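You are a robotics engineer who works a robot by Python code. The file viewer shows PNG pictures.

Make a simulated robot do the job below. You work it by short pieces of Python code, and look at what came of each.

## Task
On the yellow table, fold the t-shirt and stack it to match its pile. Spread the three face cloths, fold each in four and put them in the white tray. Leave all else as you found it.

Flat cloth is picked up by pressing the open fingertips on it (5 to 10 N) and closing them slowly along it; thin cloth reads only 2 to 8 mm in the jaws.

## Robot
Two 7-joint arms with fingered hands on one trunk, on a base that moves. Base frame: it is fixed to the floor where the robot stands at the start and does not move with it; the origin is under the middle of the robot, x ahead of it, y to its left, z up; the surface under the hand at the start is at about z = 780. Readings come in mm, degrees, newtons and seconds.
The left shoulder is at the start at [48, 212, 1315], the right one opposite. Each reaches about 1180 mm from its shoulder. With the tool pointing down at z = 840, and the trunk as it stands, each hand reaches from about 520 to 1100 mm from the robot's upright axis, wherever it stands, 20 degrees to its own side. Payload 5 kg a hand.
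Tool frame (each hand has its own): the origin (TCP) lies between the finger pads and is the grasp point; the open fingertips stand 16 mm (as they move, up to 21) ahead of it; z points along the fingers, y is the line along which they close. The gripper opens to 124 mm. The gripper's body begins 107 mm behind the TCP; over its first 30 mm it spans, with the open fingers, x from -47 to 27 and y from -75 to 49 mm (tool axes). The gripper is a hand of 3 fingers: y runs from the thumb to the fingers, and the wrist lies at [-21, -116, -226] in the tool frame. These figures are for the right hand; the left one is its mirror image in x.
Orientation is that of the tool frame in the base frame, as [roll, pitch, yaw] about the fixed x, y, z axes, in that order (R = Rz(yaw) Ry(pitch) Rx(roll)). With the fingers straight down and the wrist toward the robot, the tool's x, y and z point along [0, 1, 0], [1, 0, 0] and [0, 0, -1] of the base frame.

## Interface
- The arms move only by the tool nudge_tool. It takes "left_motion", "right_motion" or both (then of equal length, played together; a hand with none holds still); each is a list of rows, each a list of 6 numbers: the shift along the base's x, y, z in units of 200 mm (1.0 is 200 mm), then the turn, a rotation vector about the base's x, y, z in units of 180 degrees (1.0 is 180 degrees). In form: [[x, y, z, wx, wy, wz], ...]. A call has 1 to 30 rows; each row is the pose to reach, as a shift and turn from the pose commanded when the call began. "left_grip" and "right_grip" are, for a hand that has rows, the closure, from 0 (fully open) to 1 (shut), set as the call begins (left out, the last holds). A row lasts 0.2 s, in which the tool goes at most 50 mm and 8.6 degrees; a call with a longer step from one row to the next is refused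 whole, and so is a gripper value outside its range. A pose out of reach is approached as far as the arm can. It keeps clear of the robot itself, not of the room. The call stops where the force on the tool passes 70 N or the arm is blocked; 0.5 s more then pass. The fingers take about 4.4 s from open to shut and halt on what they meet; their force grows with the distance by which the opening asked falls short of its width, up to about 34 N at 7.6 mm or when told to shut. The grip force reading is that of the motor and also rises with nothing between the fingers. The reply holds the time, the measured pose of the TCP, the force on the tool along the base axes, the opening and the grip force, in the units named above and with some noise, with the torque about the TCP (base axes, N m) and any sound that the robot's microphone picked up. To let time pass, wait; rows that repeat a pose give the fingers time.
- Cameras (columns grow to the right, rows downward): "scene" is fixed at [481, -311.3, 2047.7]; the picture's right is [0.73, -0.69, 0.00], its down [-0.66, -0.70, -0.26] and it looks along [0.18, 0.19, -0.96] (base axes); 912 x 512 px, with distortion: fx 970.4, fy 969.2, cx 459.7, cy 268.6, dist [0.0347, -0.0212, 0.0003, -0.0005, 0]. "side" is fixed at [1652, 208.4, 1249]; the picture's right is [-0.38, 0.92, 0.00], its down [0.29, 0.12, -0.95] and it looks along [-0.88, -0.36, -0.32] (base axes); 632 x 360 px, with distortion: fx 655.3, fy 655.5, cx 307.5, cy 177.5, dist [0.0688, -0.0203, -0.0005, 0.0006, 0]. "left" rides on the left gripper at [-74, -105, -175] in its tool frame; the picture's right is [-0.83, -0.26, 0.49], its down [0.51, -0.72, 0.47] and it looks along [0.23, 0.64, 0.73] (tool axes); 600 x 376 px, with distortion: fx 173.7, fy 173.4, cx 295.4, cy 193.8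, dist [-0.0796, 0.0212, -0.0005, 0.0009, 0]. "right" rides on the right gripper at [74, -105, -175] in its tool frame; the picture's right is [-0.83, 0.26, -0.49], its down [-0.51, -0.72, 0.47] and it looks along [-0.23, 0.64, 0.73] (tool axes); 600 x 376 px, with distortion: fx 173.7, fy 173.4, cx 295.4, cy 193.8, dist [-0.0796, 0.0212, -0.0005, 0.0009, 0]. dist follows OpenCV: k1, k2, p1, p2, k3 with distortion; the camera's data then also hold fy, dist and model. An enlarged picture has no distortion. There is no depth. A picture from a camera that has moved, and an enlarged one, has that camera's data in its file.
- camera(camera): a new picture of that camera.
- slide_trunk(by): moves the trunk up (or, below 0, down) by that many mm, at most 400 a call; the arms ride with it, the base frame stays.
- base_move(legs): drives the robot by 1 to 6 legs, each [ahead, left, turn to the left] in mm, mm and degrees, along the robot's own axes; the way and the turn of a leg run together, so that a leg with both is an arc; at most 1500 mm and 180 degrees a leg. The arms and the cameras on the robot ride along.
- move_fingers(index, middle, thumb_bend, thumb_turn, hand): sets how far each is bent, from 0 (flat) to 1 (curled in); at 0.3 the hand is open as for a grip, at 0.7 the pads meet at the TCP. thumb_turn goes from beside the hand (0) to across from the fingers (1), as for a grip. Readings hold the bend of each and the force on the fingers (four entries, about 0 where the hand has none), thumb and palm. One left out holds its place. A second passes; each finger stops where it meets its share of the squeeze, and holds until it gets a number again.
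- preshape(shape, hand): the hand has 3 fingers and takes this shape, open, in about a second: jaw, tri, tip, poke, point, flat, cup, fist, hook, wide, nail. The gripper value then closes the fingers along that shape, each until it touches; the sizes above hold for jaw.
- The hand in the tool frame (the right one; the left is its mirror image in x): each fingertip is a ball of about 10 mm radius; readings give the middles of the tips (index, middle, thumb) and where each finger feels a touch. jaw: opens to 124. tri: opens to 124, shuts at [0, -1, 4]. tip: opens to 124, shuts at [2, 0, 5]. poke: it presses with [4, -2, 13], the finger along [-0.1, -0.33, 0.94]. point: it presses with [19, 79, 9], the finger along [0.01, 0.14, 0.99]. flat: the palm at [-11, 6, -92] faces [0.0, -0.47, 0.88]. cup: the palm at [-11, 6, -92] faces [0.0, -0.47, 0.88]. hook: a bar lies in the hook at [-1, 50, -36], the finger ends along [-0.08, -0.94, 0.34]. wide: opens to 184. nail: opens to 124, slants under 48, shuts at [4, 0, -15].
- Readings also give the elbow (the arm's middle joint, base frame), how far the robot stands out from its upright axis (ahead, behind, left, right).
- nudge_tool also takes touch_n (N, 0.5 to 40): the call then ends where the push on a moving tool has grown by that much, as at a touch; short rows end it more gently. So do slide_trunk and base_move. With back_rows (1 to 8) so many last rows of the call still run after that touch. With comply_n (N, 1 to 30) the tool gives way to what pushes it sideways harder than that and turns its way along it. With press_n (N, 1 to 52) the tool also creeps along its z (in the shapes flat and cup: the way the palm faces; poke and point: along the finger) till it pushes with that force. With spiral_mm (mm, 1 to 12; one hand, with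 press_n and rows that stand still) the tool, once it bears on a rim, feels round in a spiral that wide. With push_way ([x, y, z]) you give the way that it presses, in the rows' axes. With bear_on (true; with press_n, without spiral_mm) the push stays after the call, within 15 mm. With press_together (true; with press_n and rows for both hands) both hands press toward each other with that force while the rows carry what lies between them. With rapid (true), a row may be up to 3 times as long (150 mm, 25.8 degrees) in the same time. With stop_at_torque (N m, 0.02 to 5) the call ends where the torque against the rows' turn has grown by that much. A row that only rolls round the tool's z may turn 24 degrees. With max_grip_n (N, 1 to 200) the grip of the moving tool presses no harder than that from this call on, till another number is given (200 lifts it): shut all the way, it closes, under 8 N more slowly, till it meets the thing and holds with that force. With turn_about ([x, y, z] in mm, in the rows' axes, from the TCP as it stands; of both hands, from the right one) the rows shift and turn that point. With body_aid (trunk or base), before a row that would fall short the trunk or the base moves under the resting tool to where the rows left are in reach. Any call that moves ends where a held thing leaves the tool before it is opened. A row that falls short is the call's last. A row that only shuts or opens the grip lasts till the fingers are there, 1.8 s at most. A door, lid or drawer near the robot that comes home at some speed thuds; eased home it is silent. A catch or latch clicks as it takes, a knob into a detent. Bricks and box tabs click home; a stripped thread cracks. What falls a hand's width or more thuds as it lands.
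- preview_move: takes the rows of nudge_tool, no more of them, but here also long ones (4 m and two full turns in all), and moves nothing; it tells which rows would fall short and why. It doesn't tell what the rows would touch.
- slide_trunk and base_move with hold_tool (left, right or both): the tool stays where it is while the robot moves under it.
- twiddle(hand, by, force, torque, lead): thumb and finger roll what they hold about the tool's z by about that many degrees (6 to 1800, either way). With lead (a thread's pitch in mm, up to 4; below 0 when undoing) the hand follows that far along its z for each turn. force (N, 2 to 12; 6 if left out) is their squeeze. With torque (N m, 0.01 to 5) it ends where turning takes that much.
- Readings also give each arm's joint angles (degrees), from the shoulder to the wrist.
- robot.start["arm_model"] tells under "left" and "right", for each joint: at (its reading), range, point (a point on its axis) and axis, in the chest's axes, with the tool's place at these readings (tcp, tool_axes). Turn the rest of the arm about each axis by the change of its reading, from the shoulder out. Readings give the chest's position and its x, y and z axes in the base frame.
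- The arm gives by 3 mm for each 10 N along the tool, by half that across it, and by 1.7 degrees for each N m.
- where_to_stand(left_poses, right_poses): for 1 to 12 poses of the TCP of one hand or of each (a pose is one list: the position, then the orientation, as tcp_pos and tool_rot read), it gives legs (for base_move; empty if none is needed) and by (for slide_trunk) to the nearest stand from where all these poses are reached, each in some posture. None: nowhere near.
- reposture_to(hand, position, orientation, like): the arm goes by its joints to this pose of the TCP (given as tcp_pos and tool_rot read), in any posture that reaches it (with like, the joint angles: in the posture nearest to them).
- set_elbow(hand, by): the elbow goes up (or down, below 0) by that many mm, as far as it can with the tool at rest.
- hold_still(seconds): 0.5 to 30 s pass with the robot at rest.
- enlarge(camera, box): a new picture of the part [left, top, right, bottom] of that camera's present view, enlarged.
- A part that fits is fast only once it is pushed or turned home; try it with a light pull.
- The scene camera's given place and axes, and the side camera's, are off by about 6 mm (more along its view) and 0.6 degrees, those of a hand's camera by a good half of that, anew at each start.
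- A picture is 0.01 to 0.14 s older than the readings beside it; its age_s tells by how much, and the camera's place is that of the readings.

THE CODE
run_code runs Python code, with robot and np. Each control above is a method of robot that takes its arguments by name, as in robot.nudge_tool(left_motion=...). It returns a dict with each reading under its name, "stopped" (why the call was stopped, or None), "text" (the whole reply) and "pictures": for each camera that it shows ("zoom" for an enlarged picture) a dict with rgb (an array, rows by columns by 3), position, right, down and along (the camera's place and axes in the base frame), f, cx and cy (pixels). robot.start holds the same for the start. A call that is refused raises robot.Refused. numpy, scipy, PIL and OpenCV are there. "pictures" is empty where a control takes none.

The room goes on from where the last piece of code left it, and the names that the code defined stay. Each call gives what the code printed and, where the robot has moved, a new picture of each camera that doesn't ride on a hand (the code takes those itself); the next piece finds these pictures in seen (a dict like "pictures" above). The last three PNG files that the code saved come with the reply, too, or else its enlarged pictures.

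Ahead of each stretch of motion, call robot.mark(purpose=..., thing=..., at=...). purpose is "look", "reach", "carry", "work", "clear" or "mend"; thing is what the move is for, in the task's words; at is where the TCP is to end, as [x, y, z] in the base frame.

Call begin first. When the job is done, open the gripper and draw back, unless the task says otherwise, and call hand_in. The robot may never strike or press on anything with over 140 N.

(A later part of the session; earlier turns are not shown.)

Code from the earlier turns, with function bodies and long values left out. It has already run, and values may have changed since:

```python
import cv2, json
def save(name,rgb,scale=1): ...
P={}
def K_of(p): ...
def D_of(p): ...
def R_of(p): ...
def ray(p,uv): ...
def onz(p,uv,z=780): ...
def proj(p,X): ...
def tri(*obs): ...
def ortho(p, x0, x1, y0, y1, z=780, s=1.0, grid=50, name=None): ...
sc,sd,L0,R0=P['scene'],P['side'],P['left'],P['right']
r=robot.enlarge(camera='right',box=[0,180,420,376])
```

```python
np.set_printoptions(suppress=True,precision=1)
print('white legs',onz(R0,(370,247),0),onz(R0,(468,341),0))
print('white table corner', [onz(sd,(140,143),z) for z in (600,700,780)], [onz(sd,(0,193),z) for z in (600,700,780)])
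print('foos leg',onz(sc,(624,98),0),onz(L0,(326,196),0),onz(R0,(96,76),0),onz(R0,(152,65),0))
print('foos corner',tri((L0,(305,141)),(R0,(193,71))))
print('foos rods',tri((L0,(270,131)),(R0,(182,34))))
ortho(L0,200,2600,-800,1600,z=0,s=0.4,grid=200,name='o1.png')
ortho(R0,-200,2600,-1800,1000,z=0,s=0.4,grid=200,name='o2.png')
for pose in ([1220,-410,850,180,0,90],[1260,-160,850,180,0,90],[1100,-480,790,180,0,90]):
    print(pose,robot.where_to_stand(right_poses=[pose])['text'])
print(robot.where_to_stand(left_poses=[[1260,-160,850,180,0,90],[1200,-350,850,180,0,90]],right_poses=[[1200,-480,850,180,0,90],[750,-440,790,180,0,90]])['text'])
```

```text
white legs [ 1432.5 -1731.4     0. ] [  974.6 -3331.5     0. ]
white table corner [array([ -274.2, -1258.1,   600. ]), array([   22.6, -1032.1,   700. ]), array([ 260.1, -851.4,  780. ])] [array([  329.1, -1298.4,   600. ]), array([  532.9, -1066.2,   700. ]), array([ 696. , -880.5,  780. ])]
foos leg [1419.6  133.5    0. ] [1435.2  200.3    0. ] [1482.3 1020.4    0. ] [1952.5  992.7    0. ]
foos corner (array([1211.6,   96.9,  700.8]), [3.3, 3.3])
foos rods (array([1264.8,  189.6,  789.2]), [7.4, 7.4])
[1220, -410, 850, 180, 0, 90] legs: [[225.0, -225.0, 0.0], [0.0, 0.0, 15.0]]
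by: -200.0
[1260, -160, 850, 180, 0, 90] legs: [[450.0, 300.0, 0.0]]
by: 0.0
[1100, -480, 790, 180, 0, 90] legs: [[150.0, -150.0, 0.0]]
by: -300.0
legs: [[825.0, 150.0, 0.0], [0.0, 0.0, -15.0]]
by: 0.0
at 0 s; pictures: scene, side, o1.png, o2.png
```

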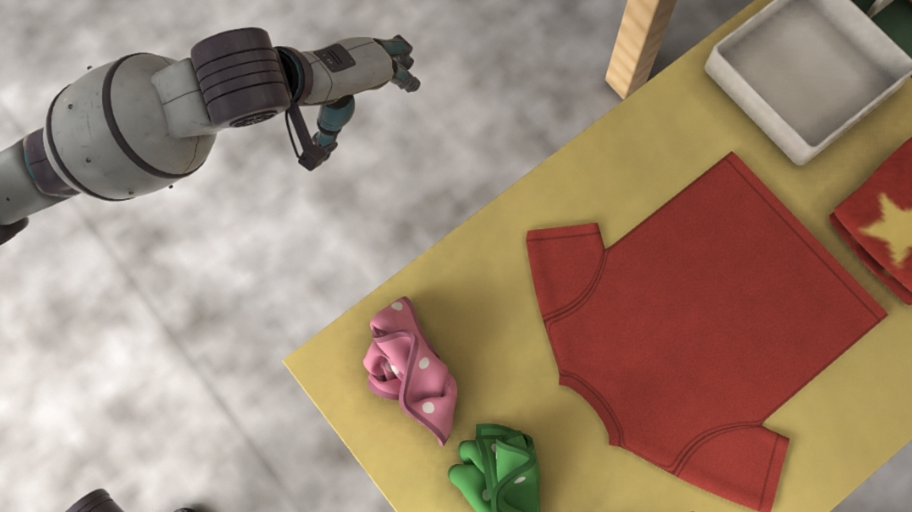

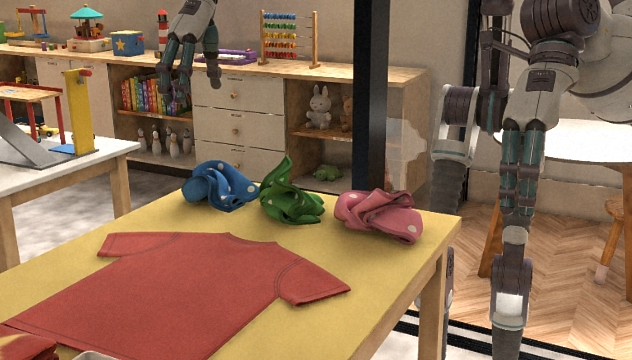

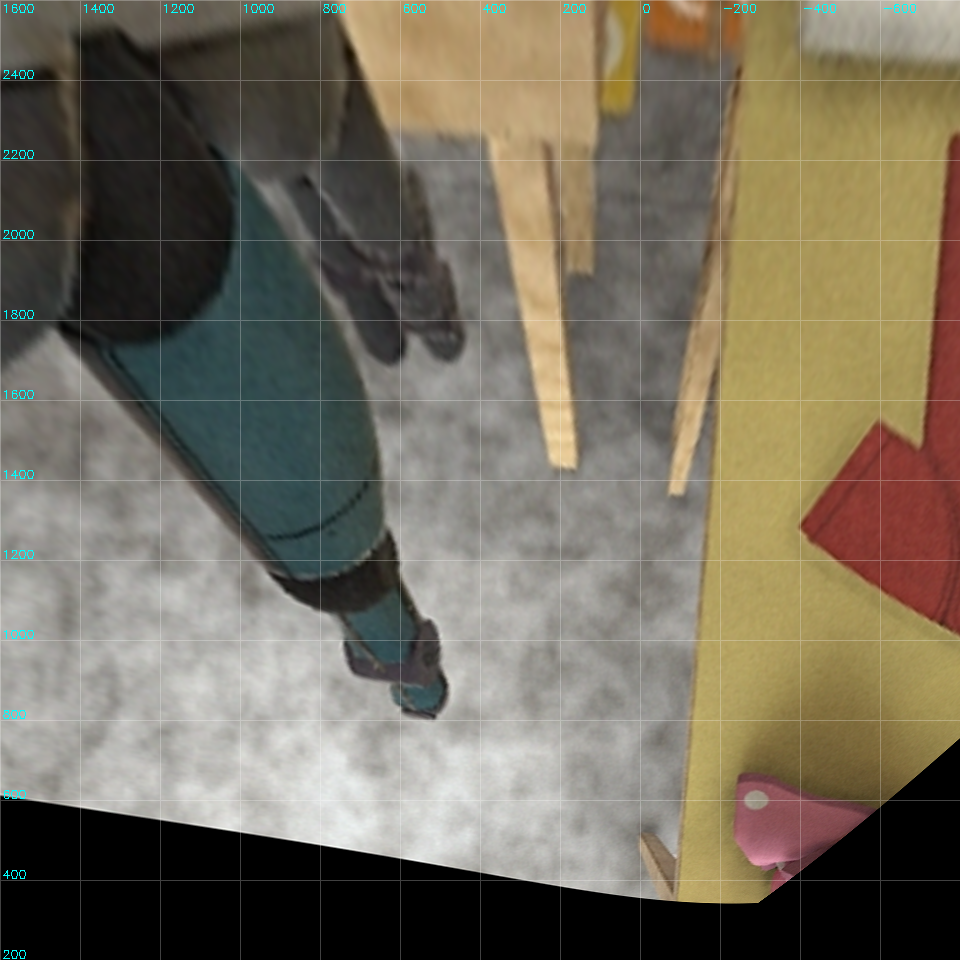

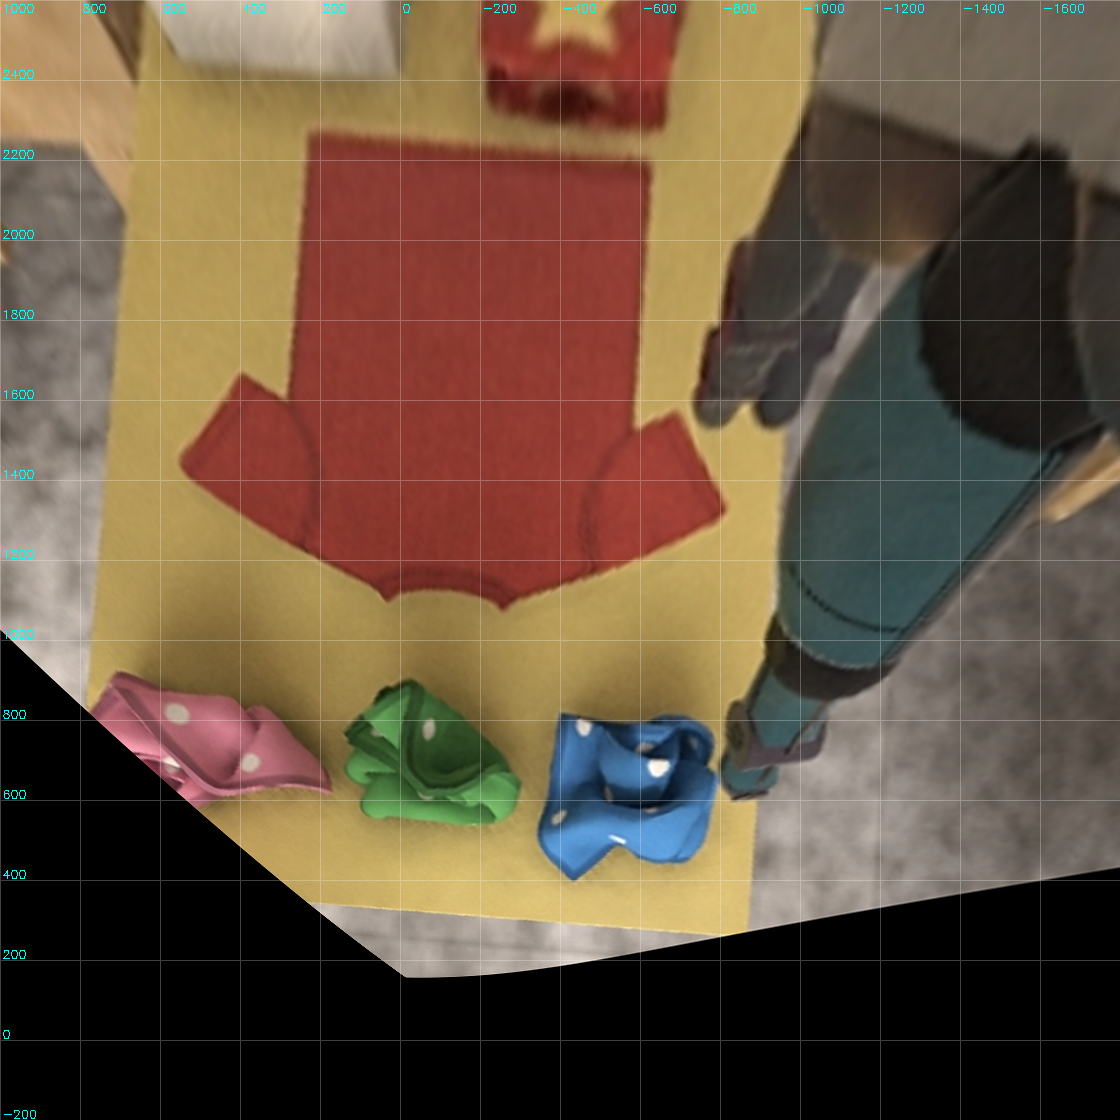

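```python
def Z(cam,box,name=None,scale=1):
    p=robot.enlarge(camera=cam,box=[int(b) for b in box])['pictures']['zoom']
    if name: save(name,p['rgb'],scale)
    return p
zl=Z('left',[150,50,380,200],'z1.png',2)
zr=Z('right',[30,0,290,110],'z2.png',2)
```

```text
at 0 s; pictures: z1.png, z2.png
```

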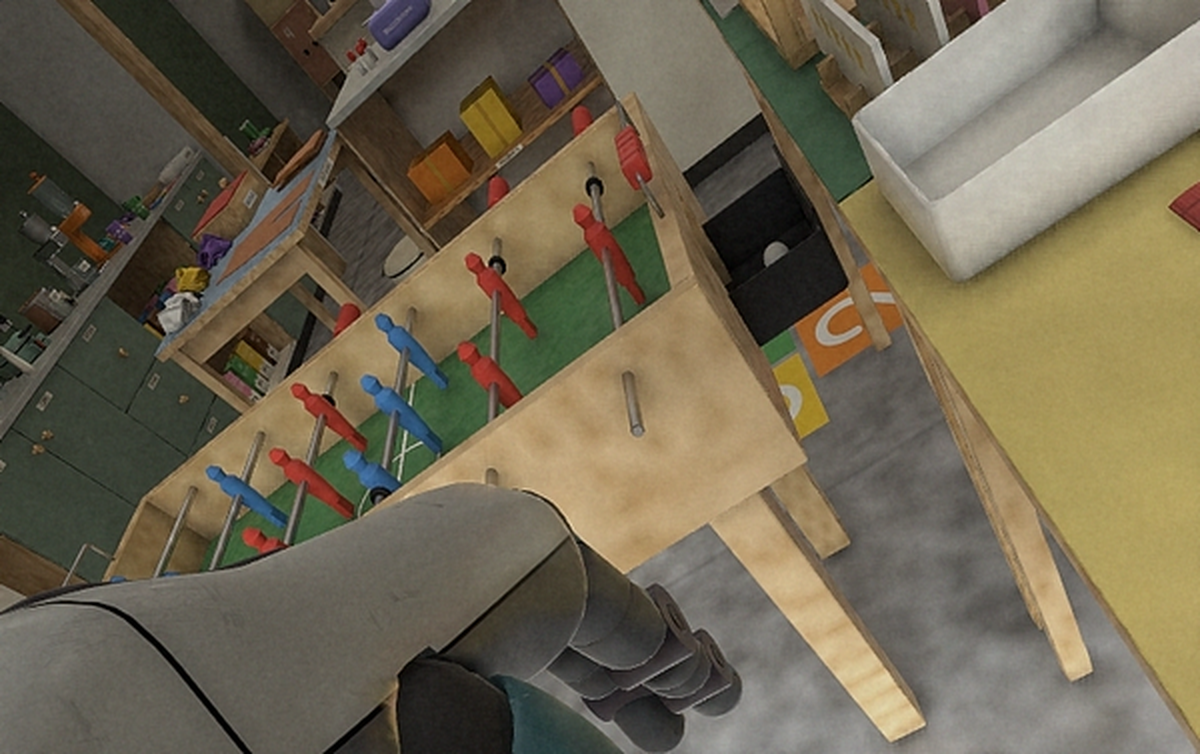

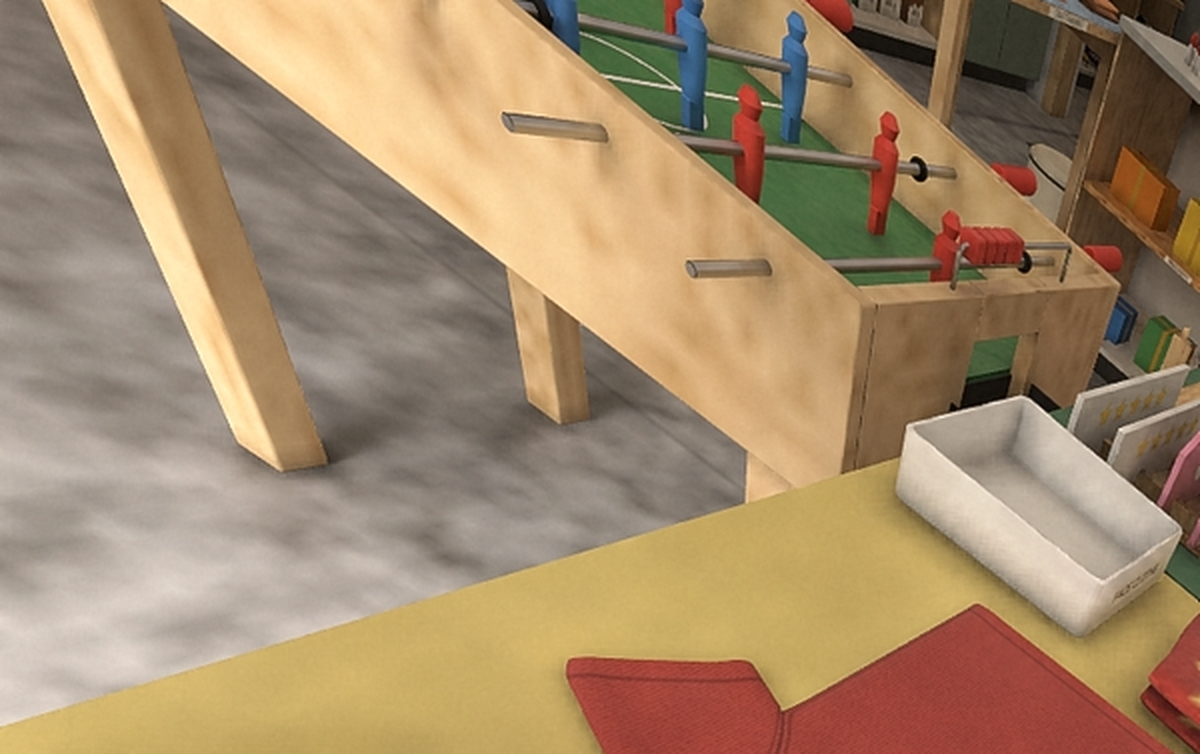

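```python
h=lambda u,v:(u/2,v/2)
print('foos top corner',tri((zl,h(697,282)),(zr,h(864,300))))
print('rod tip',tri((zl,h(638,431)),(zr,h(690,268))))
print('rod root',tri((zl,h(628,374)),(zr,h(768,267))))
print('far top corner',tri((zl,h(633,94)),(zr,h(1118,286))))
print('tray rim near-left',tri((zl,h(934,204)),(zr,h(908,425))))
print('tray rim far-left',tri((zl,h(854,116)),(zr,h(1024,398))))
print('tray foot near-left',tri((zl,h(957,280)),(zr,h(897,492))))
z1=Z('scene',[490,130,912,512],'z1.png',1.5)
z2=Z('side',[0,140,480,360],'z2.png',2)
z3=Z('right',[130,80,330,230],'z3.png',2)
```

```text
foos top corner (array([1358.3,   88.8,  816.3]), [4.9, 4.9])
rod tip (array([1265.8,  191.8,  786.4]), [6.2, 6.2])
rod root (array([1359. ,  183.3,  786.8]), [6.9, 6.9])
far top corner (array([1945.8,   42.7,  810.4]), [7.8, 7.8])
tray rim near-left (array([1166.7,  -63.7,  842.3]), [6.8, 6.8])
tray rim far-left (array([1357.3,  -79. ,  840.2]), [8.1, 8.1])
tray foot near-left (array([1171.4,  -62.9,  785. ]), [8.0, 8.0])
at 0 s; pictures: z1.png, z2.png, z3.png
```

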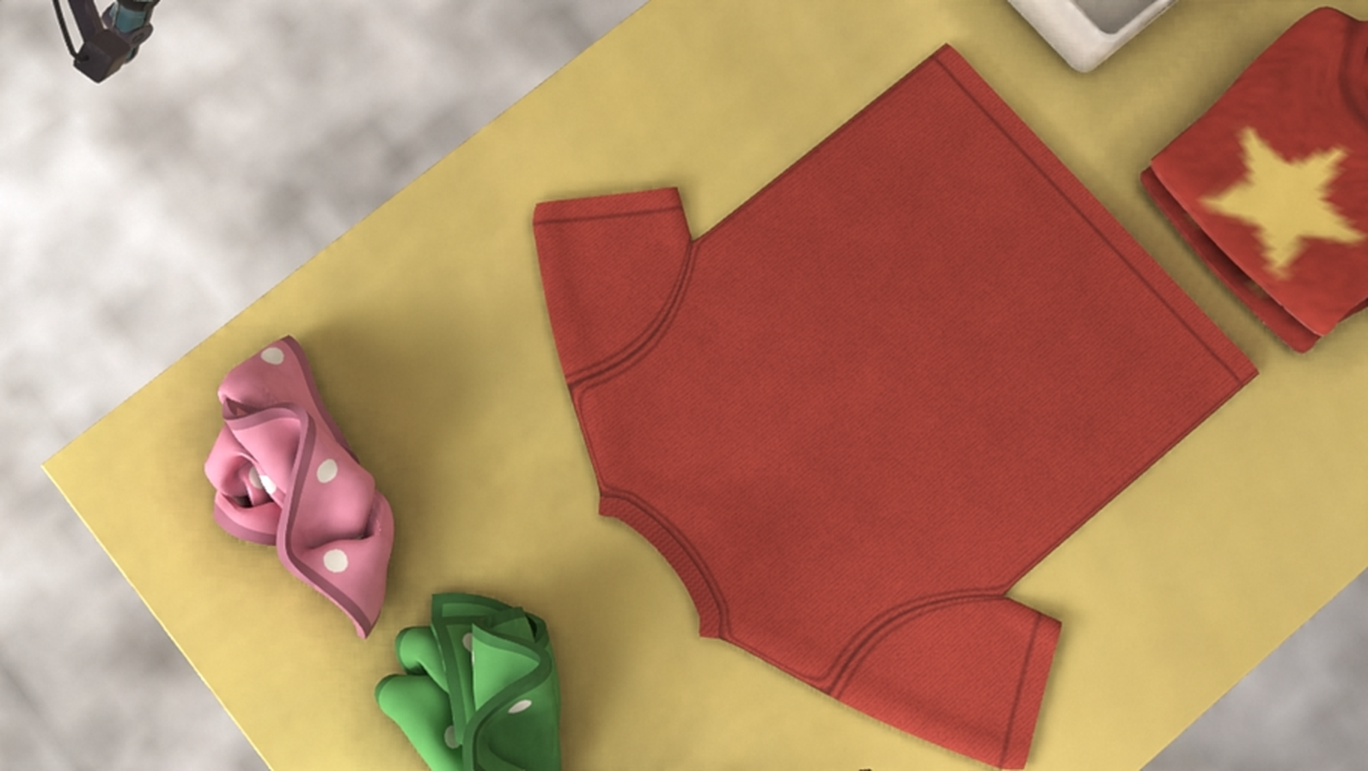

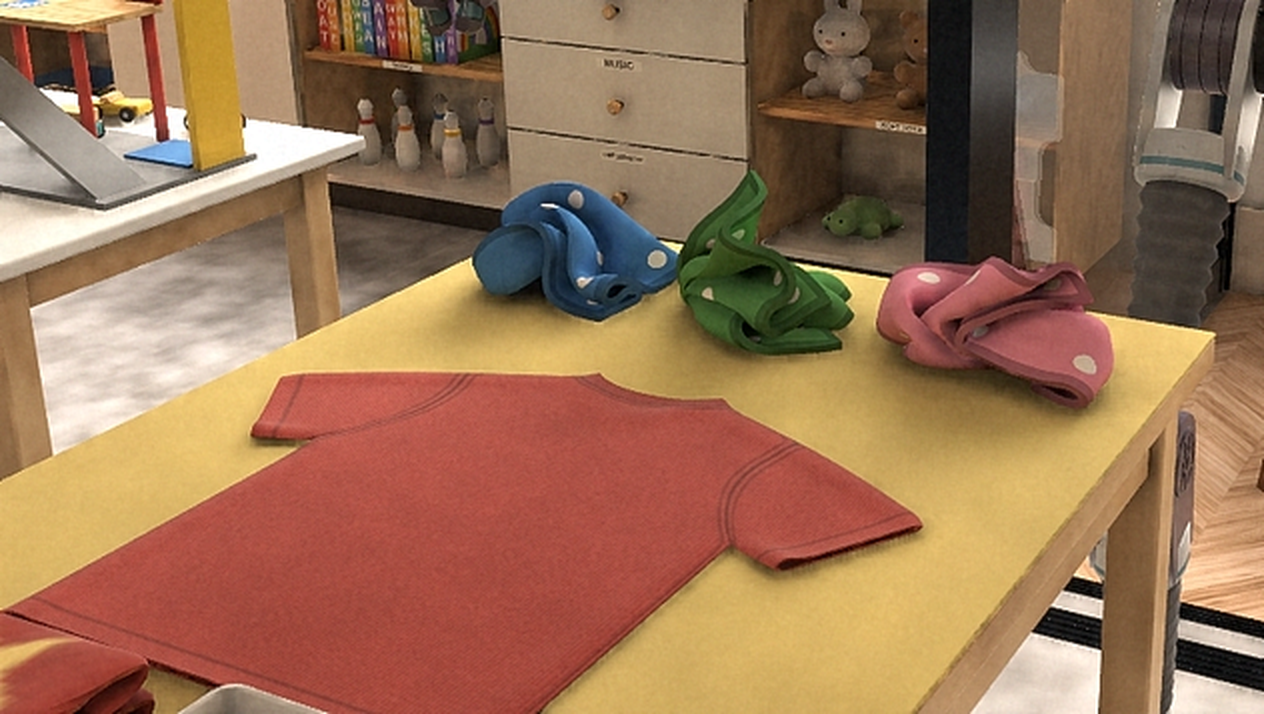

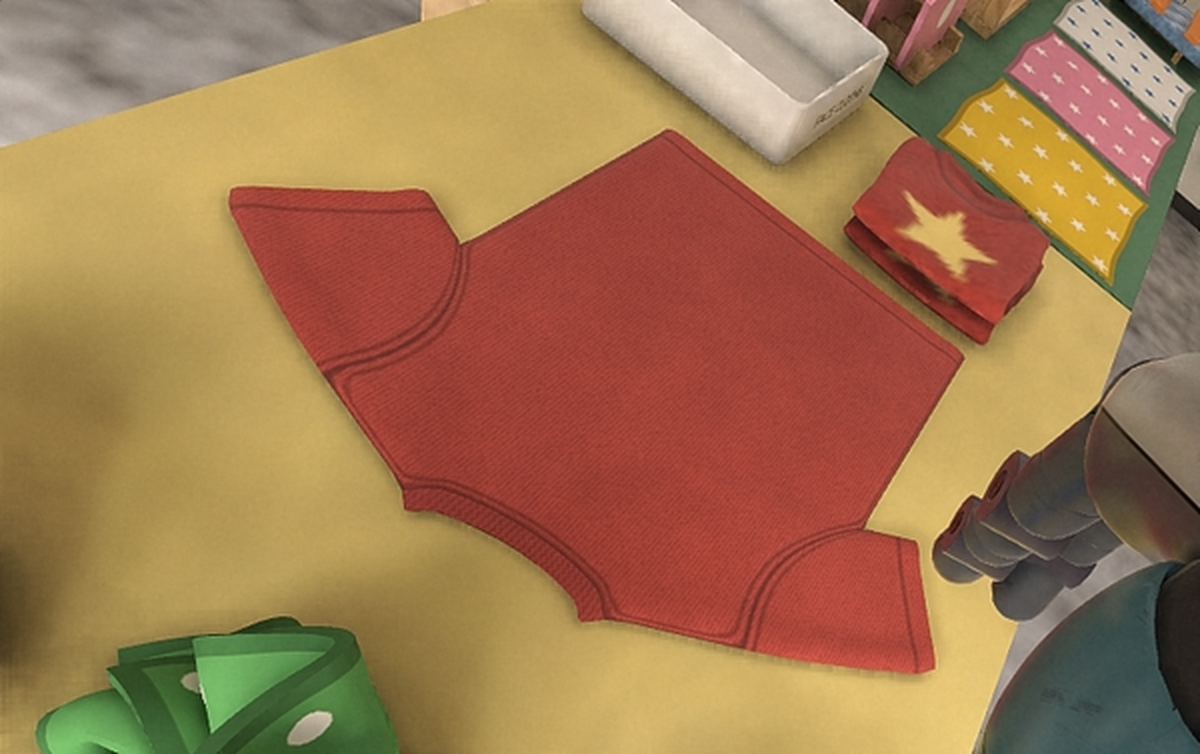

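```python
from scipy.spatial.transform import Rotation as Rot
def RM(rpy): return Rot.from_euler('xyz',rpy,degrees=True).as_matrix()
S0=robot.start
def tips(st,hand):
    return np.array(st[hand+'_tcp_pos'])+np.array(st[hand+'_fingertips'])@RM(st[hand+'_tool_rot']).T
def markpts(p,X,name,scale=2):
    im=cv2.resize(np.ascontiguousarray(p['rgb']).astype(np.uint8),None,fx=scale,fy=scale,interpolation=cv2.INTER_CUBIC)
    for u,v in proj(p,X).reshape(-1,2):
        cv2.drawMarker(im,(int(round((u+.5)*scale-.5)),int(round((v+.5)*scale-.5))),(0,255,0),cv2.MARKER_CROSS,12,1)
    save(name,im)
z4=Z('left',[360,0,600,190],'z1.png',2)
z5=Z('scene',[280,20,450,180]);markpts(z5,np.vstack([tips(S0,'left'),L0['position']]),'z2.png',1.5)
z6=Z('side',[130,20,260,110]);markpts(z6,tips(S0,'right'),'z3.png',2)
```

```text
at 0 s; pictures: z1.png, z2.png, z3.png
```

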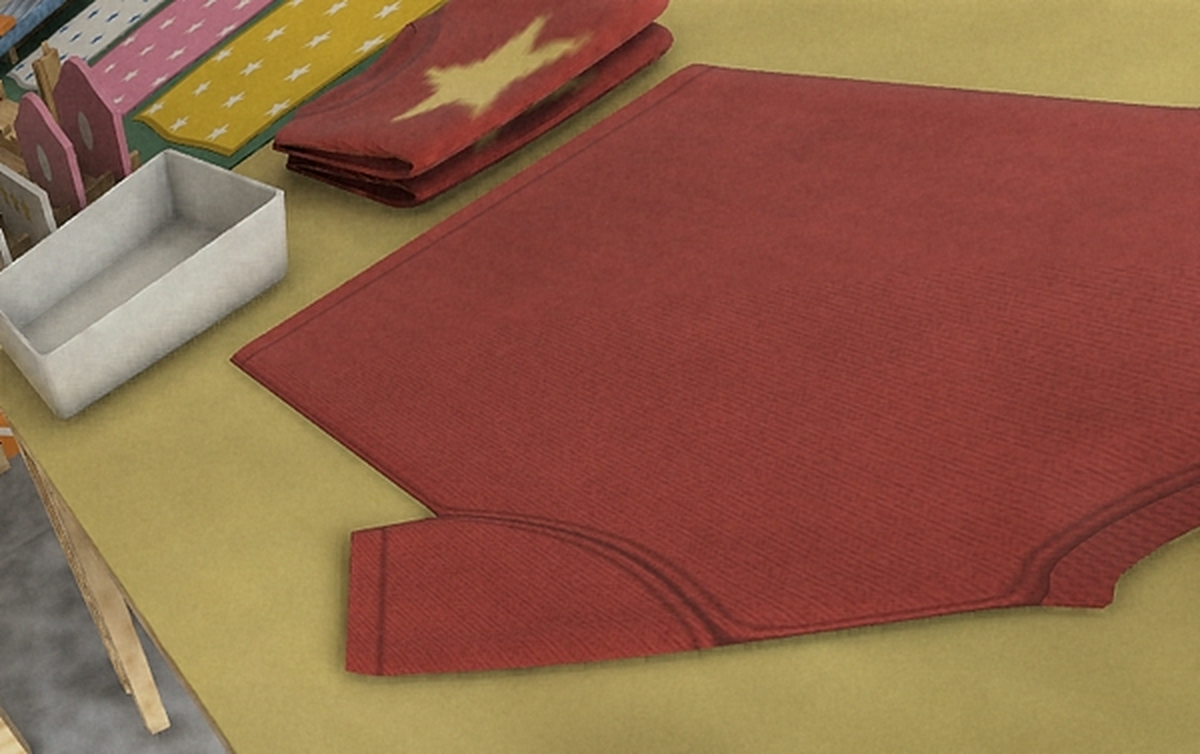

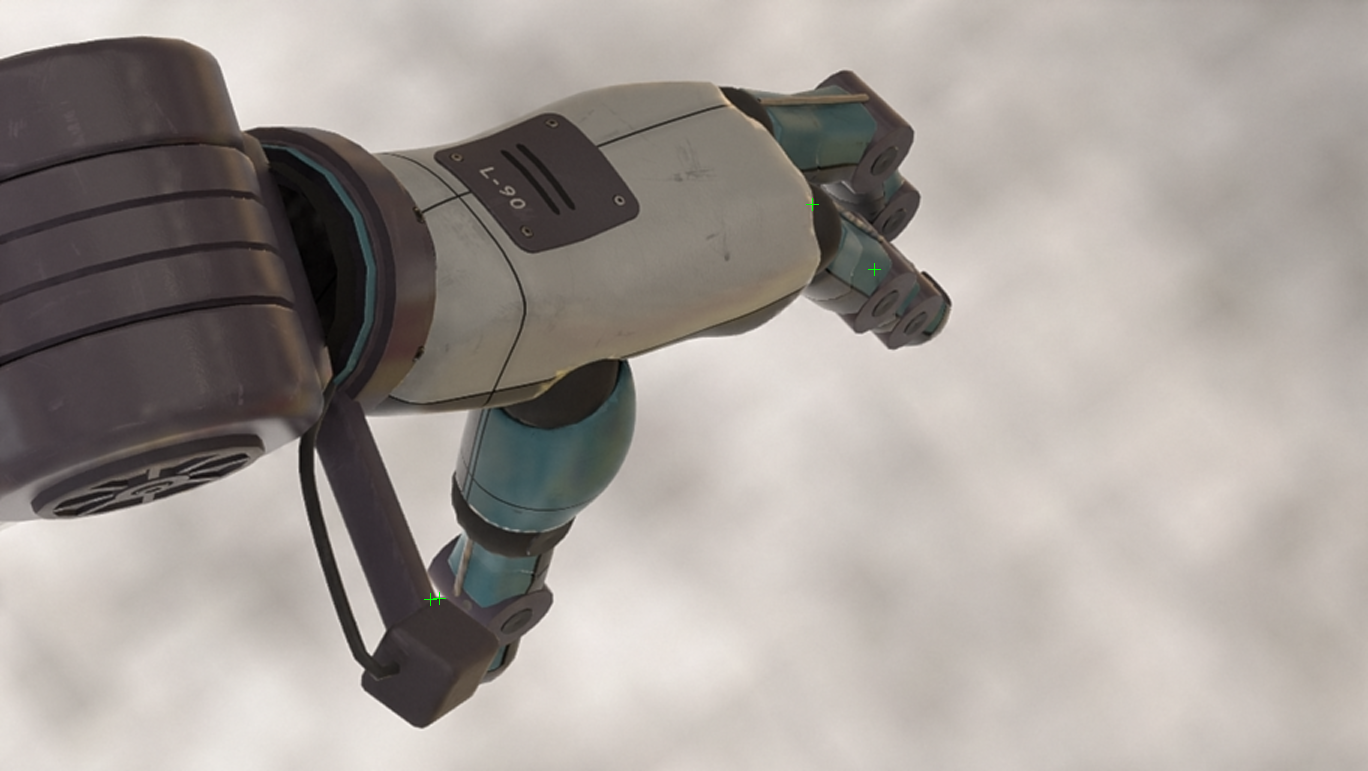

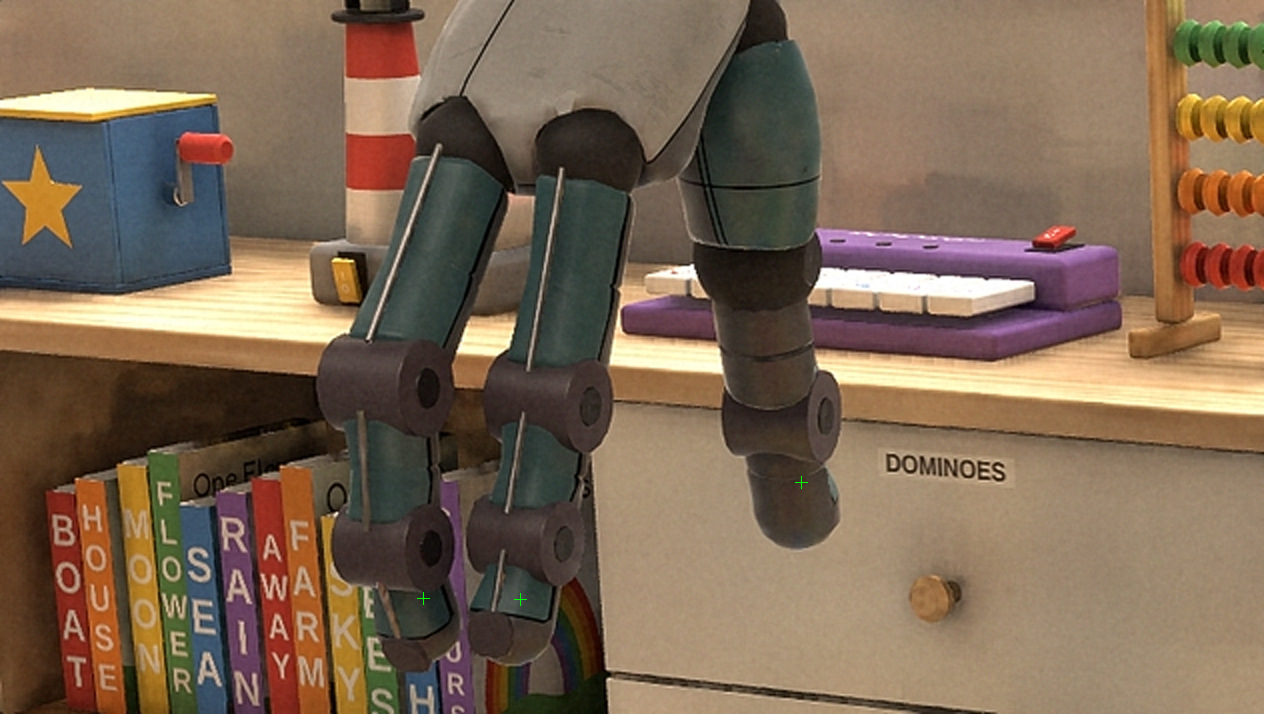

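```python
from scipy.optimize import least_squares
CORR={c:np.zeros(6) for c in ['scene','side','left','right']}
def cor(p,cam,c=None):
    c=CORR[cam] if c is None else c
    R=R_of(p);U,_,Vt=np.linalg.svd(R);R=U@Vt
    R2=Rot.from_rotvec(np.radians(c[3:])).as_matrix()@R
    q=dict(p);q['right'],q['down'],q['along']=R2;q['position']=np.array(p['position'])+c[:3]@R
    return q
OBS=[];KNOWN={}
def add(cam,p,sc_,d,sig=1.5):
    for k,(u,v) in d.items(): OBS.append((cam,p,k,np.array([(u+.5)/sc_-.5,(v+.5)/sc_-.5]),sig))
add('scene',z1,1.5,dict(sLt=(535,204),sLb=(677,187),aL=(692,241),hL=(947,43),hR=(1258,373),aR=(1005,596),sRb=(1061,622),sRt=(1023,768),nL=(599,514),nR=(701,636),shL=(567,382),shR=(832,695),tc=(42,465)))
add('side',z2,2,dict(sLt=(921,524),sLb=(778,568),aL=(731,545),sRt=(281,377),sRb=(251,434),nL=(722,399),nR=(600,373),tc=(1216,332),shL=(793,441),shR=(470,373)))
add('right',z3,2,dict(sLt=(230,190),sLb=(425,190),aL=(461,244),hL=(669,128),hR=(964,357),aR=(864,528),sRb=(917,541),sRt=(934,669),nL=(405,509),nR=(582,621),shL=(322,370),shR=(747,648)))
add('left',z4,2,dict(sLt=(346,670),sLb=(352,532),aL=(438,516),hL=(230,360),hR=(694,64),nL=(1110,606),shL=(718,644)))
add('left',zl,2,dict(f1=(697,282),f2=(638,431),f3=(628,374),f4=(633,94),t1=(934,204),t2=(854,116)))
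add('right',zr,2,dict(f1=(864,300),f2=(690,268),f3=(768,267),f4=(1118,286),t1=(908,425),t2=(1024,398)))
add('side',z6,2,dict(r0i=(520,628),r0m=(421,630),r0t=(796,507)),4)
for k,X in zip(['r0i','r0m','r0t'],tips(S0,'right')): KNOWN[k]=(X,3.5)
add('scene',z5,1.5,dict(l0i=(910,315),l0t=(480,650)),10)
KNOWN['l0i']=(tips(S0,'left')[0],3.5);KNOWN['l0t']=(tips(S0,'left')[2],3.5)
PRI=dict(scene=[4,4,7,.45,.45,.45],side=[4,4,7,.45,.45,.45],left=[3.5,3.5,4,.4,.4,.4],right=[3.5,3.5,4,.4,.4,.4])
ZK={'tc':(780,3)}
def BA():
    names=sorted({o[2] for o in OBS});X0=[]
    for n in names:
        X0.append(KNOWN[n][0] if n in KNOWN else tri(*[(o[1],o[3]) for o in OBS if o[2]==n])[0])
    cams=list(CORR)
    def res(x):
        C={c:x[6*i:6*i+6] for i,c in enumerate(cams)};X=dict(zip(names,x[24:].reshape(-1,3)));r=[];cache={}
        for cam,p,k,uv,s in OBS:
            if id(p) not in cache: cache[id(p)]=cor(p,cam,C[cam])
            r+=list((proj(cache[id(p)],X[k])-uv)/s)
        for c in cams: r+=list(C[c]/np.array(PRI[c]))
        for k,(Xk,s) in KNOWN.items(): r+=list((X[k]-Xk)/s)
        for k,(z,s) in ZK.items(): r.append((X[k][2]-z)/s)
        return np.array(r)
    s=least_squares(res,np.r_[np.concatenate([CORR[c] for c in cams]),np.ravel(X0)],loss='soft_l1')
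    for i,c in enumerate(cams): CORR[c]=s.x[6*i:6*i+6];print(c,np.round(CORR[c],2).tolist())
    print('rms',np.sqrt(np.mean(res(s.x)**2)))
    return dict(zip(names,s.x[24:].reshape(-1,3)))
PT=BA()
for k,v in PT.items(): print(k,v)
```

```text
scene [-0.95, -0.82, -1.76, -0.45, 0.53, -0.48]
side [0.88, -0.9, -1.39, -0.13, 0.07, -0.41]
left [2.45, 2.99, -2.39, 0.09, -0.24, -0.17]
right [1.81, -6.46, 1.96, -0.05, -0.55, -0.24]
rms 2311.4419430621524
aL [ 878.6 -159.3  783.1]
aR [ 852.3 -462.4  782.3]
f1 [1387.6   85.9  803.8]
f2 [1250.2  186.   795.9]
f3 [1362.9  180.7  786.9]
f4 [1932.9   38.1  814.7]
hL [1109.5 -181.2  783. ]
hR [1081.7 -480.   783.7]
l0i [810.4 138.9 940.1]
l0t [667.4 146.1 941.9]
nL [ 702.  -246.3  783.8]
nR [ 693.1 -345.7  783.3]
r0i [ 656.2 -451.3 1011.9]
r0m [ 657.6 -477.  1010. ]
r0t [ 513.7 -461.2 1014.7]
sLb [ 897.6 -124.4  786.9]
sLt [821.2 -67.7 785.8]
sRb [ 864.4 -498.1  786. ]
sRt [ 779.5 -541.6  783.5]
shL [ 748.2 -171.2  786.5]
shR [ 726.  -428.3  783.6]
t1 [1172.7  -68.8  842. ]
t2 [1366.6  -84.8  839.6]
tc [461.2  30.6 781.1]
at 0 s; pictures: none, as the robot has not moved
```

```python
def proj(p,X):
    X=np.array(X,float).reshape(-1,3)
    c=(X-np.array(p['position']))@R_of(p).T
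    x=c[:,0]/c[:,2];y=c[:,1]/c[:,2];k=D_of(p);r2=x*x+y*y
    f=1+k[0]*r2+k[1]*r2**2+k[4]*r2**3
    xd=x*f+2*k[2]*x*y+k[3]*(r2+2*x*x);yd=y*f+k[2]*(r2+2*y*y)+2*k[3]*x*y
    K=K_of(p);uv=np.c_[K[0,0]*xd+K[0,2],K[1,1]*yd+K[1,2]]
    bad=c[:,2]<=1
    if k.any(): bad|=(r2>(5 if p['f']<200 else 0.8))
    uv[bad]=-1e4
    return uv.squeeze()
PT=BA()
for k,v in PT.items(): print(k,v)
zp1=cor(Z('scene',[800,130,912,320]),'scene');zp2=cor(Z('left',[375,0,505,70]),'left');zp3=cor(Z('right',[265,95,335,150]),'right')
a=[ortho(p,1060,1400,-560,-260,z=z,s=2,grid=20) for p,z in ((zp1,818),(zp2,818),(zp3,818))]
save('o1.png',np.hstack(a))
```

```text
scene [-1.12, -1.19, -0.92, -0.43, 0.51, -0.4]
side [1.07, -0.82, -1.43, -0.11, 0.09, -0.48]
left [1.86, 2.44, -4.36, 0.03, -0.13, -0.51]
right [2.12, -7.71, 1.92, 0.0, -0.55, -0.16]
rms 0.49153985109134374
aL [ 878.9 -159.4  783.4]
aR [ 852.9 -462.2  782.8]
f1 [1369.1   84.2  815.3]
f2 [1281.7  190.7  782.5]
f3 [1376.   181.3  783.3]
f4 [1959.1   33.8  811.1]
hL [1109.  -181.4  783.9]
hR [1082.8 -479.4  784.1]
l0i [810.3 138.8 940. ]
l0t [667.4 146.  941.8]
nL [ 702.5 -246.3  783.7]
nR [ 693.7 -345.8  783.5]
r0i [ 656.2 -451.3 1011.9]
r0m [ 657.6 -477.  1010. ]
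r0t [ 513.8 -461.2 1014.7]
sLb [ 897.7 -124.6  786.9]
sLt [821.1 -67.9 784.9]
sRb [ 865.1 -497.9  786.4]
sRt [ 780.3 -541.5  784. ]
shL [ 748.8 -170.8  785.9]
shR [ 726.7 -428.3  783.9]
t1 [1171.   -69.6  843.4]
t2 [1362.8  -86.1  841.7]
tc [461.4  30.1 780.6]
at 0 s; pictures: o1.png
```

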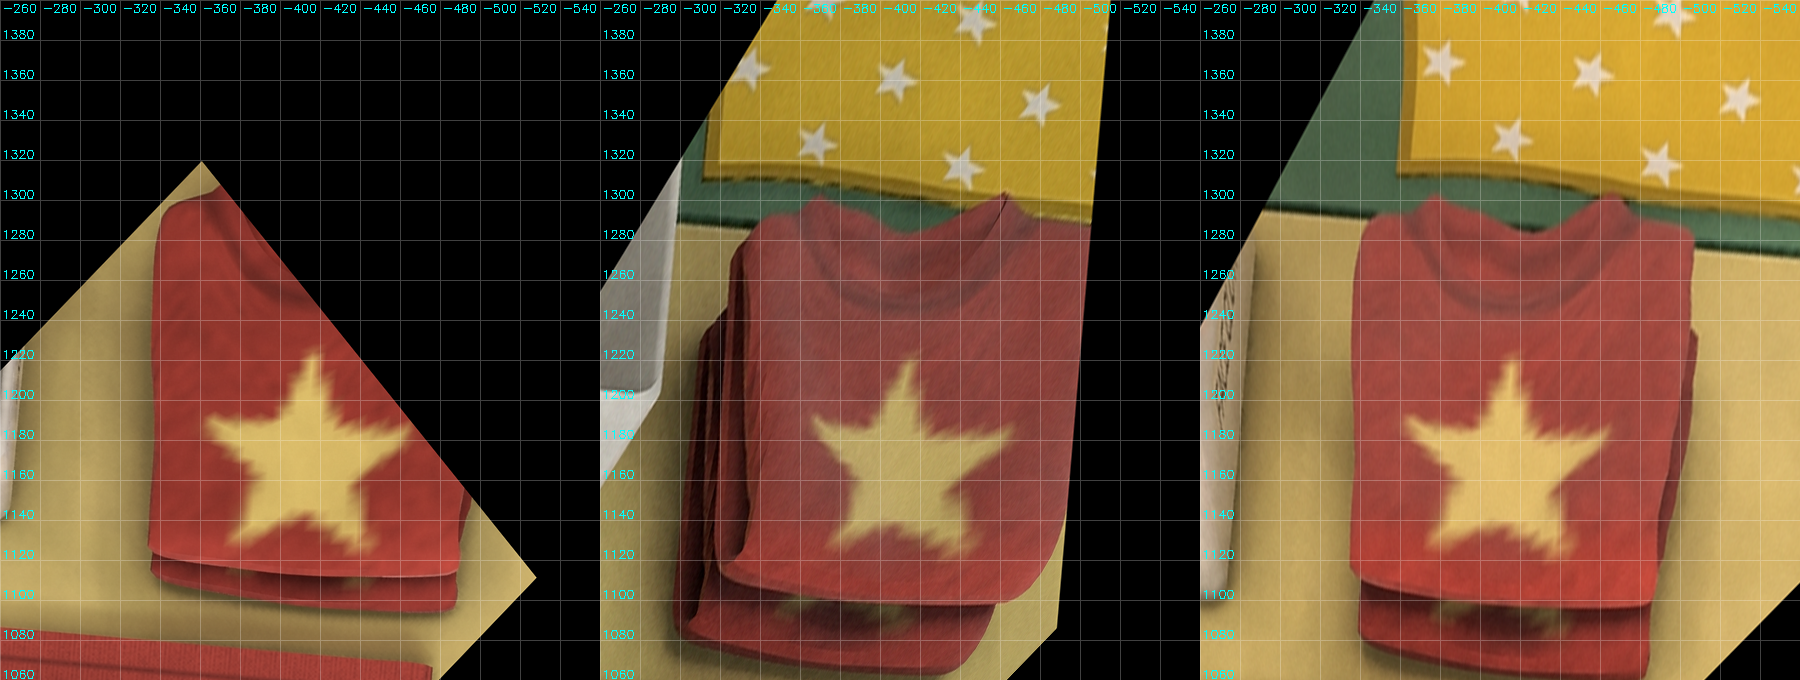

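```python
O=np.array([698.1,-296.0,0]);TH=np.radians(-4.94)
U=np.array([np.cos(TH),np.sin(TH),0]);V=np.array([-np.sin(TH),np.cos(TH),0]);ZZ=np.array([0,0,1.])
def W(u,v,z): return O+u*U+v*V+z*ZZ
def UV(X):
    X=np.array(X,float);d=X-O
    return np.stack([d@U,d@V,d@ZZ],-1)
HEAD=-94.94
def Rz(a): return Rot.from_euler('z',a,degrees=True).as_matrix()
def Rax(ax,a): return Rot.from_rotvec(np.array(ax,float)/np.linalg.norm(ax)*np.radians(a)).as_matrix()
RD=RM([180,0,90])
def TO(yaw=0,tilt=0,roll=0,head=None):
    # fingers down, wrist to the robot; yaw about z; tilt>0: fingers point away from the wrist side (about tool x); roll about tool y
    return Rz((HEAD if head is None else head)+yaw)@RD@Rax([1,0,0],-tilt)@Rax([0,1,0],roll)
print(TO(0,30,head=0))
AM=robot.start['arm_model']
def FK(hand,q):
    m=AM[hand];T=np.eye(4);pts=[]
    for i in range(7):
        p=np.array(m['point'][i]);pts.append((T@np.r_[p,1])[:3])
        R=Rax(m['axis'][i],q[i]-m['at'][i]);A=np.eye(4);A[:3,:3]=R;A[:3,3]=p-R@p;T=T@A
    return (T@np.r_[m['tcp'],1])[:3],T[:3,:3]@np.array(m['tool_axes']).T,np.array(pts)
def IK(hand,X,R,cp,cR,q0=None):
    m=AM[hand];lo,hi=np.array(m['range']).T;q0=np.array([45,40,-20,95,30,-75,35.] if q0 is None else q0)
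    Xc=cR.T@(X-cp);Rc=cR.T@R;mid=(lo+hi)/2;hf=(hi-lo)/2
    def f(q):
        x,r,_=FK(hand,q)
        return np.r_[x-Xc,200*Rot.from_matrix(r@Rc.T).as_rotvec(),0.01*(q-q0),1.5*((q-mid)/hf)**5]
    s=least_squares(f,np.clip(q0,lo+1,hi-1),bounds=(lo,hi))
    x,r,pts=FK(hand,s.x)
    return s.x,np.linalg.norm(f(s.x)[:6]),cp+pts@cR.T
cp0=np.array(S0['chest position']);cR0=np.array(S0['chest axes']).T
def test(stand,poses):
    Rb=Rz(stand[2]);cp=np.array([stand[0],stand[1],0])+Rb@cp0;cR=Rb@cR0
    for n,hd,X,R in poses:
        q,e,pts=IK(hd,X,R,cp,cR);print(f'{n:14s}{hd:6s} err {e:5.1f}',q.round(0),'elbow',pts[3].round(0))
poses=[('far sleeve','right',W(120,-215,797),TO()),('far hem','left',W(370,-135,797),TO()),
('far end s','right',W(120,40,810),TO(0,30)),('far end h','left',W(370,-40,810),TO(0,30)),
('near sleeve','right',W(120,215,797),TO()),('near hem','left',W(370,135,797),TO()),
('near end s','right',W(120,-40,810),TO(0,-25)),('near end h','left',W(370,40,810),TO(0,-25)),
('neck','right',W(20,0,797),TO(90)),('neck end','right',W(390,0,820),TO(90,-20)),
('neck L','left',W(20,0,797),TO(-90)),('neck end L','left',W(390,0,820),TO(-90,30)),
('pile','left',W(600,-70,850),TO(-90)),('tray','left',W(550,170,850),TO()),
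('blue','right',W(-165,-160,820),TO()),('pink','right',W(-150,180,820),TO())]
st=W(170,760,0);print(st);test((st[0],st[1],HEAD),poses)
ortho(cor(sc,'scene'),-400,1700,-600,1300,z=0,s=0.4,grid=200,name='o1.png')
print('far handle end',tri((cor(zl,'left'),h(583,107)),(cor(zr,'right'),h(1120,258))),tri((cor(zl,'left'),h(499,178)),(cor(zr,'right'),h(1035,181))))
```

```text
[[ 0.   0.9  0.5]
 [ 1.  -0.  -0. ]
 [ 0.   0.5 -0.9]]
[932.9 446.5   0. ]
far sleeve    right  err   0.0 [ 73.   6. -42.  47.  18. -57.  30.] elbow [ 661.   20. 1052.]
far hem       left   err   0.0 [ 60.  22. -34.  72.  22. -64.  25.] elbow [1270.   53.  990.]
far end s     right  err   0.0 [ 31.  19. -37. 107. -25. -55.  52.] elbow [570. 307. 872.]
far end h     left   err   0.0 [ 33.  25. -24.  99.  -8. -42.  40.] elbow [1315.  228.  896.]
near sleeve   right  err   0.0 [ 31.  26. -42. 123.   0. -88.  48.] elbow [522. 319. 889.]
near hem      left   err   0.0 [ 33.  38. -32. 116.  16. -75.  42.] elbow [1410.  236.  946.]
near end s    right  err   0.0 [ 69.  16. -50.  70.  38. -88.  37.] elbow [ 582.   53. 1033.]
near end h    left   err   0.0 [ 62.  35. -48.  89.  45. -87.  37.] elbow [1365.   67. 1030.]
neck          right  err   0.0 [ 60.  26. -35.  71.  75. -83. -70.] elbow [ 503.  123. 1003.]
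neck end      right  err   0.0 [ 79.  -7. -63.  48.  59. -78. -44.] elbow [ 774.   -5. 1094.]
neck L        left   err   0.0 [ 66.   4. -46.  62.  64. -74. -56.] elbow [1113.   13. 1008.]
neck end L    left   err   0.0 [ 57.  25. -17.  56.  97. -91. -90.] elbow [1310.   73.  989.]
pile          left   err   0.0 [  78.   31.  -31.   33.   78.  -94. -100.] elbow [1335.  -13. 1123.]
tray          left   err   0.0 [ 19.  56. -12. 120.  35. -66.  34.] elbow [1528.  313. 1041.]
blue          right  err   0.0 [ 62.  28. -29.  65.  32. -60.  13.] elbow [ 485.  118. 1021.]
pink          right  err   0.0 [ 21.  51. -19. 122.  27. -68.  39.] elbow [ 349.  405. 1009.]
far handle end (array([2158.5,  100.6,  792.4]), [0.4, 0.4]) (array([2180.7,  269.4,  790.7]), [0.3, 0.3])
at 0 s; pictures: o1.png
```

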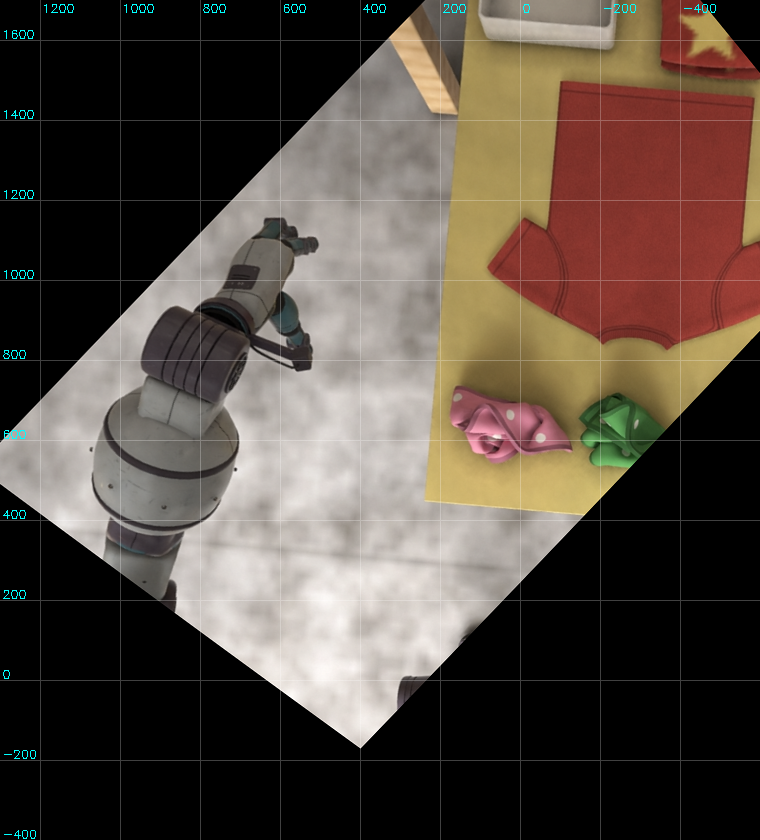

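```python
ST=robot.start
def show(r,hands=('left','right'),full=False):
    global ST
    ST=r
    print('t',r['clock'],'stopped:',r['stopped'],'| base',r.get('robot x, y, heading'))
    for hd in hands:
        if hd+'_tcp_pos' in r:
            print(' ',hd,'uvz',UV(r[hd+'_tcp_pos']).round(1),'rot',r[hd+'_tool_rot'],'F',r[hd+'_force'],'gap',r[hd+'_finger_gap'],'gF',r[hd+'_gripper_force'],'ff',r.get(hd+'_finger forces'),'elb',r.get(hd+'_elbow'),'q',r.get(hd+'_joint angles'))
    if full: print(r['text'])
def cam(c): return cor(robot.camera(camera=c)['pictures'][c],c)
def twist(cur,tgt):
    th=np.radians(tgt[2]-cur[2]);d=Rz(-cur[2])[:2,:2]@(np.array(tgt[:2])-np.array(cur[:2]))
    if abs(th)<1e-4: return [float(d[0]),float(d[1]),0.0]
    A=np.array([[np.sin(th),-(1-np.cos(th))],[1-np.cos(th),np.sin(th)]])/th
    v=np.linalg.solve(A,d);return [float(v[0]),float(v[1]),float(np.degrees(th))]
tw=np.array(twist(S0['robot x, y, heading'],(890,450,HEAD)));print(tw)
robot.mark(purpose='reach',thing='t-shirt',at=[970,-290,944])
r=robot.base_move(legs=[(tw*0.65).tolist()]);show(r,full=True)
save('l.png',cam('left')['rgb'],2);save('r.png',cam('right')['rgb'],2)
```

```text
[ 304.5 1076.3  -95. ]
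t 6.7 stopped: None | base [506.4, 466.1, -63.3]
  left uvz [255.2 189.6 944.5] rot [179.9, 0.1, 27.1] F [0.0, 0.0, -0.3] gap 123.6 gF 0.0 ff [0.0, 0.0, 0.0, 0.1, 0.0, 0.0] elb [986.9, 365.8, 950.9] q [50.4, 23.4, -26.4, 108.7, 17.8, -92.3, 31.3]
  right uvz [-343.2    1.2 1016.6] rot [-179.9, -0.2, 27.1] F [-0.3, -0.1, 0.1] gap 123.6 gF 0.0 ff [0.1, 0.0, 0.1, 0.0, 0.0, 0.0] elb [-74.9, 82.0, 1286.1] q [10.9, 87.1, 0.4, 122.5, 60.2, -54.6, 40.8]
clock: 6.7
left_tcp_pos: [968.7, -129.1, 944.5]
left_tool_rot: [179.9, 0.1, 27.1]
left_force: [0.0, 0.0, -0.3]
left_moment: [-0.03, -0.01, 0.0]
left_finger_gap: 123.6
left_gripper_force: 0.0
left_shape: jaw
left_bend: [0.3, 0.3, 0.3, 0.97]
left_finger forces: [0.0, 0.0, 0.0, 0.1, 0.0, 0.0]
left_fingertips: [[-9.0, 70.7, 3.9], [16.1, 71.9, 4.5], [-0.7, -72.0, 1.7]]
left_joint angles: [50.4, 23.4, -26.4, 108.7, 17.8, -92.3, 31.3]
left_elbow: [986.9, 365.8, 950.9]
right_tcp_pos: [356.3, -265.3, 1016.6]
right_tool_rot: [-179.9, -0.2, 27.1]
right_force: [-0.3, -0.1, 0.1]
right_moment: [0.03, -0.04, 0.01]
right_finger_gap: 123.6
right_gripper_force: 0.0
right_shape: jaw
right_bend: [0.3, 0.3, 0.3, 0.97]
right_finger forces: [0.1, 0.0, 0.1, 0.0, 0.0, 0.0]
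right_fingertips: [[8.8, 70.9, 3.6], [-16.6, 72.0, 5.1], [0.0, -71.8, 1.3]]
right_joint angles: [10.9, 87.1, 0.4, 122.5, 60.2, -54.6, 40.8]
right_elbow: [-74.9, 82.0, 1286.1]
trunk travel left (down, up): [-502.0, 62.0]
robot x, y, heading: [506.4, 466.1, -63.3]
stands out: [830.0, 260.0, 470.0, 770.0]
chest position: [516.3, 438.4, 1321.7]
chest axes: [[0.4262, -0.8425, -0.3296], [0.8924, 0.4512, 0.0005], [0.1483, -0.2943, 0.9441]]
cut short: leg 1
at 7 s; pictures: scene, side, l.png, r.png
```

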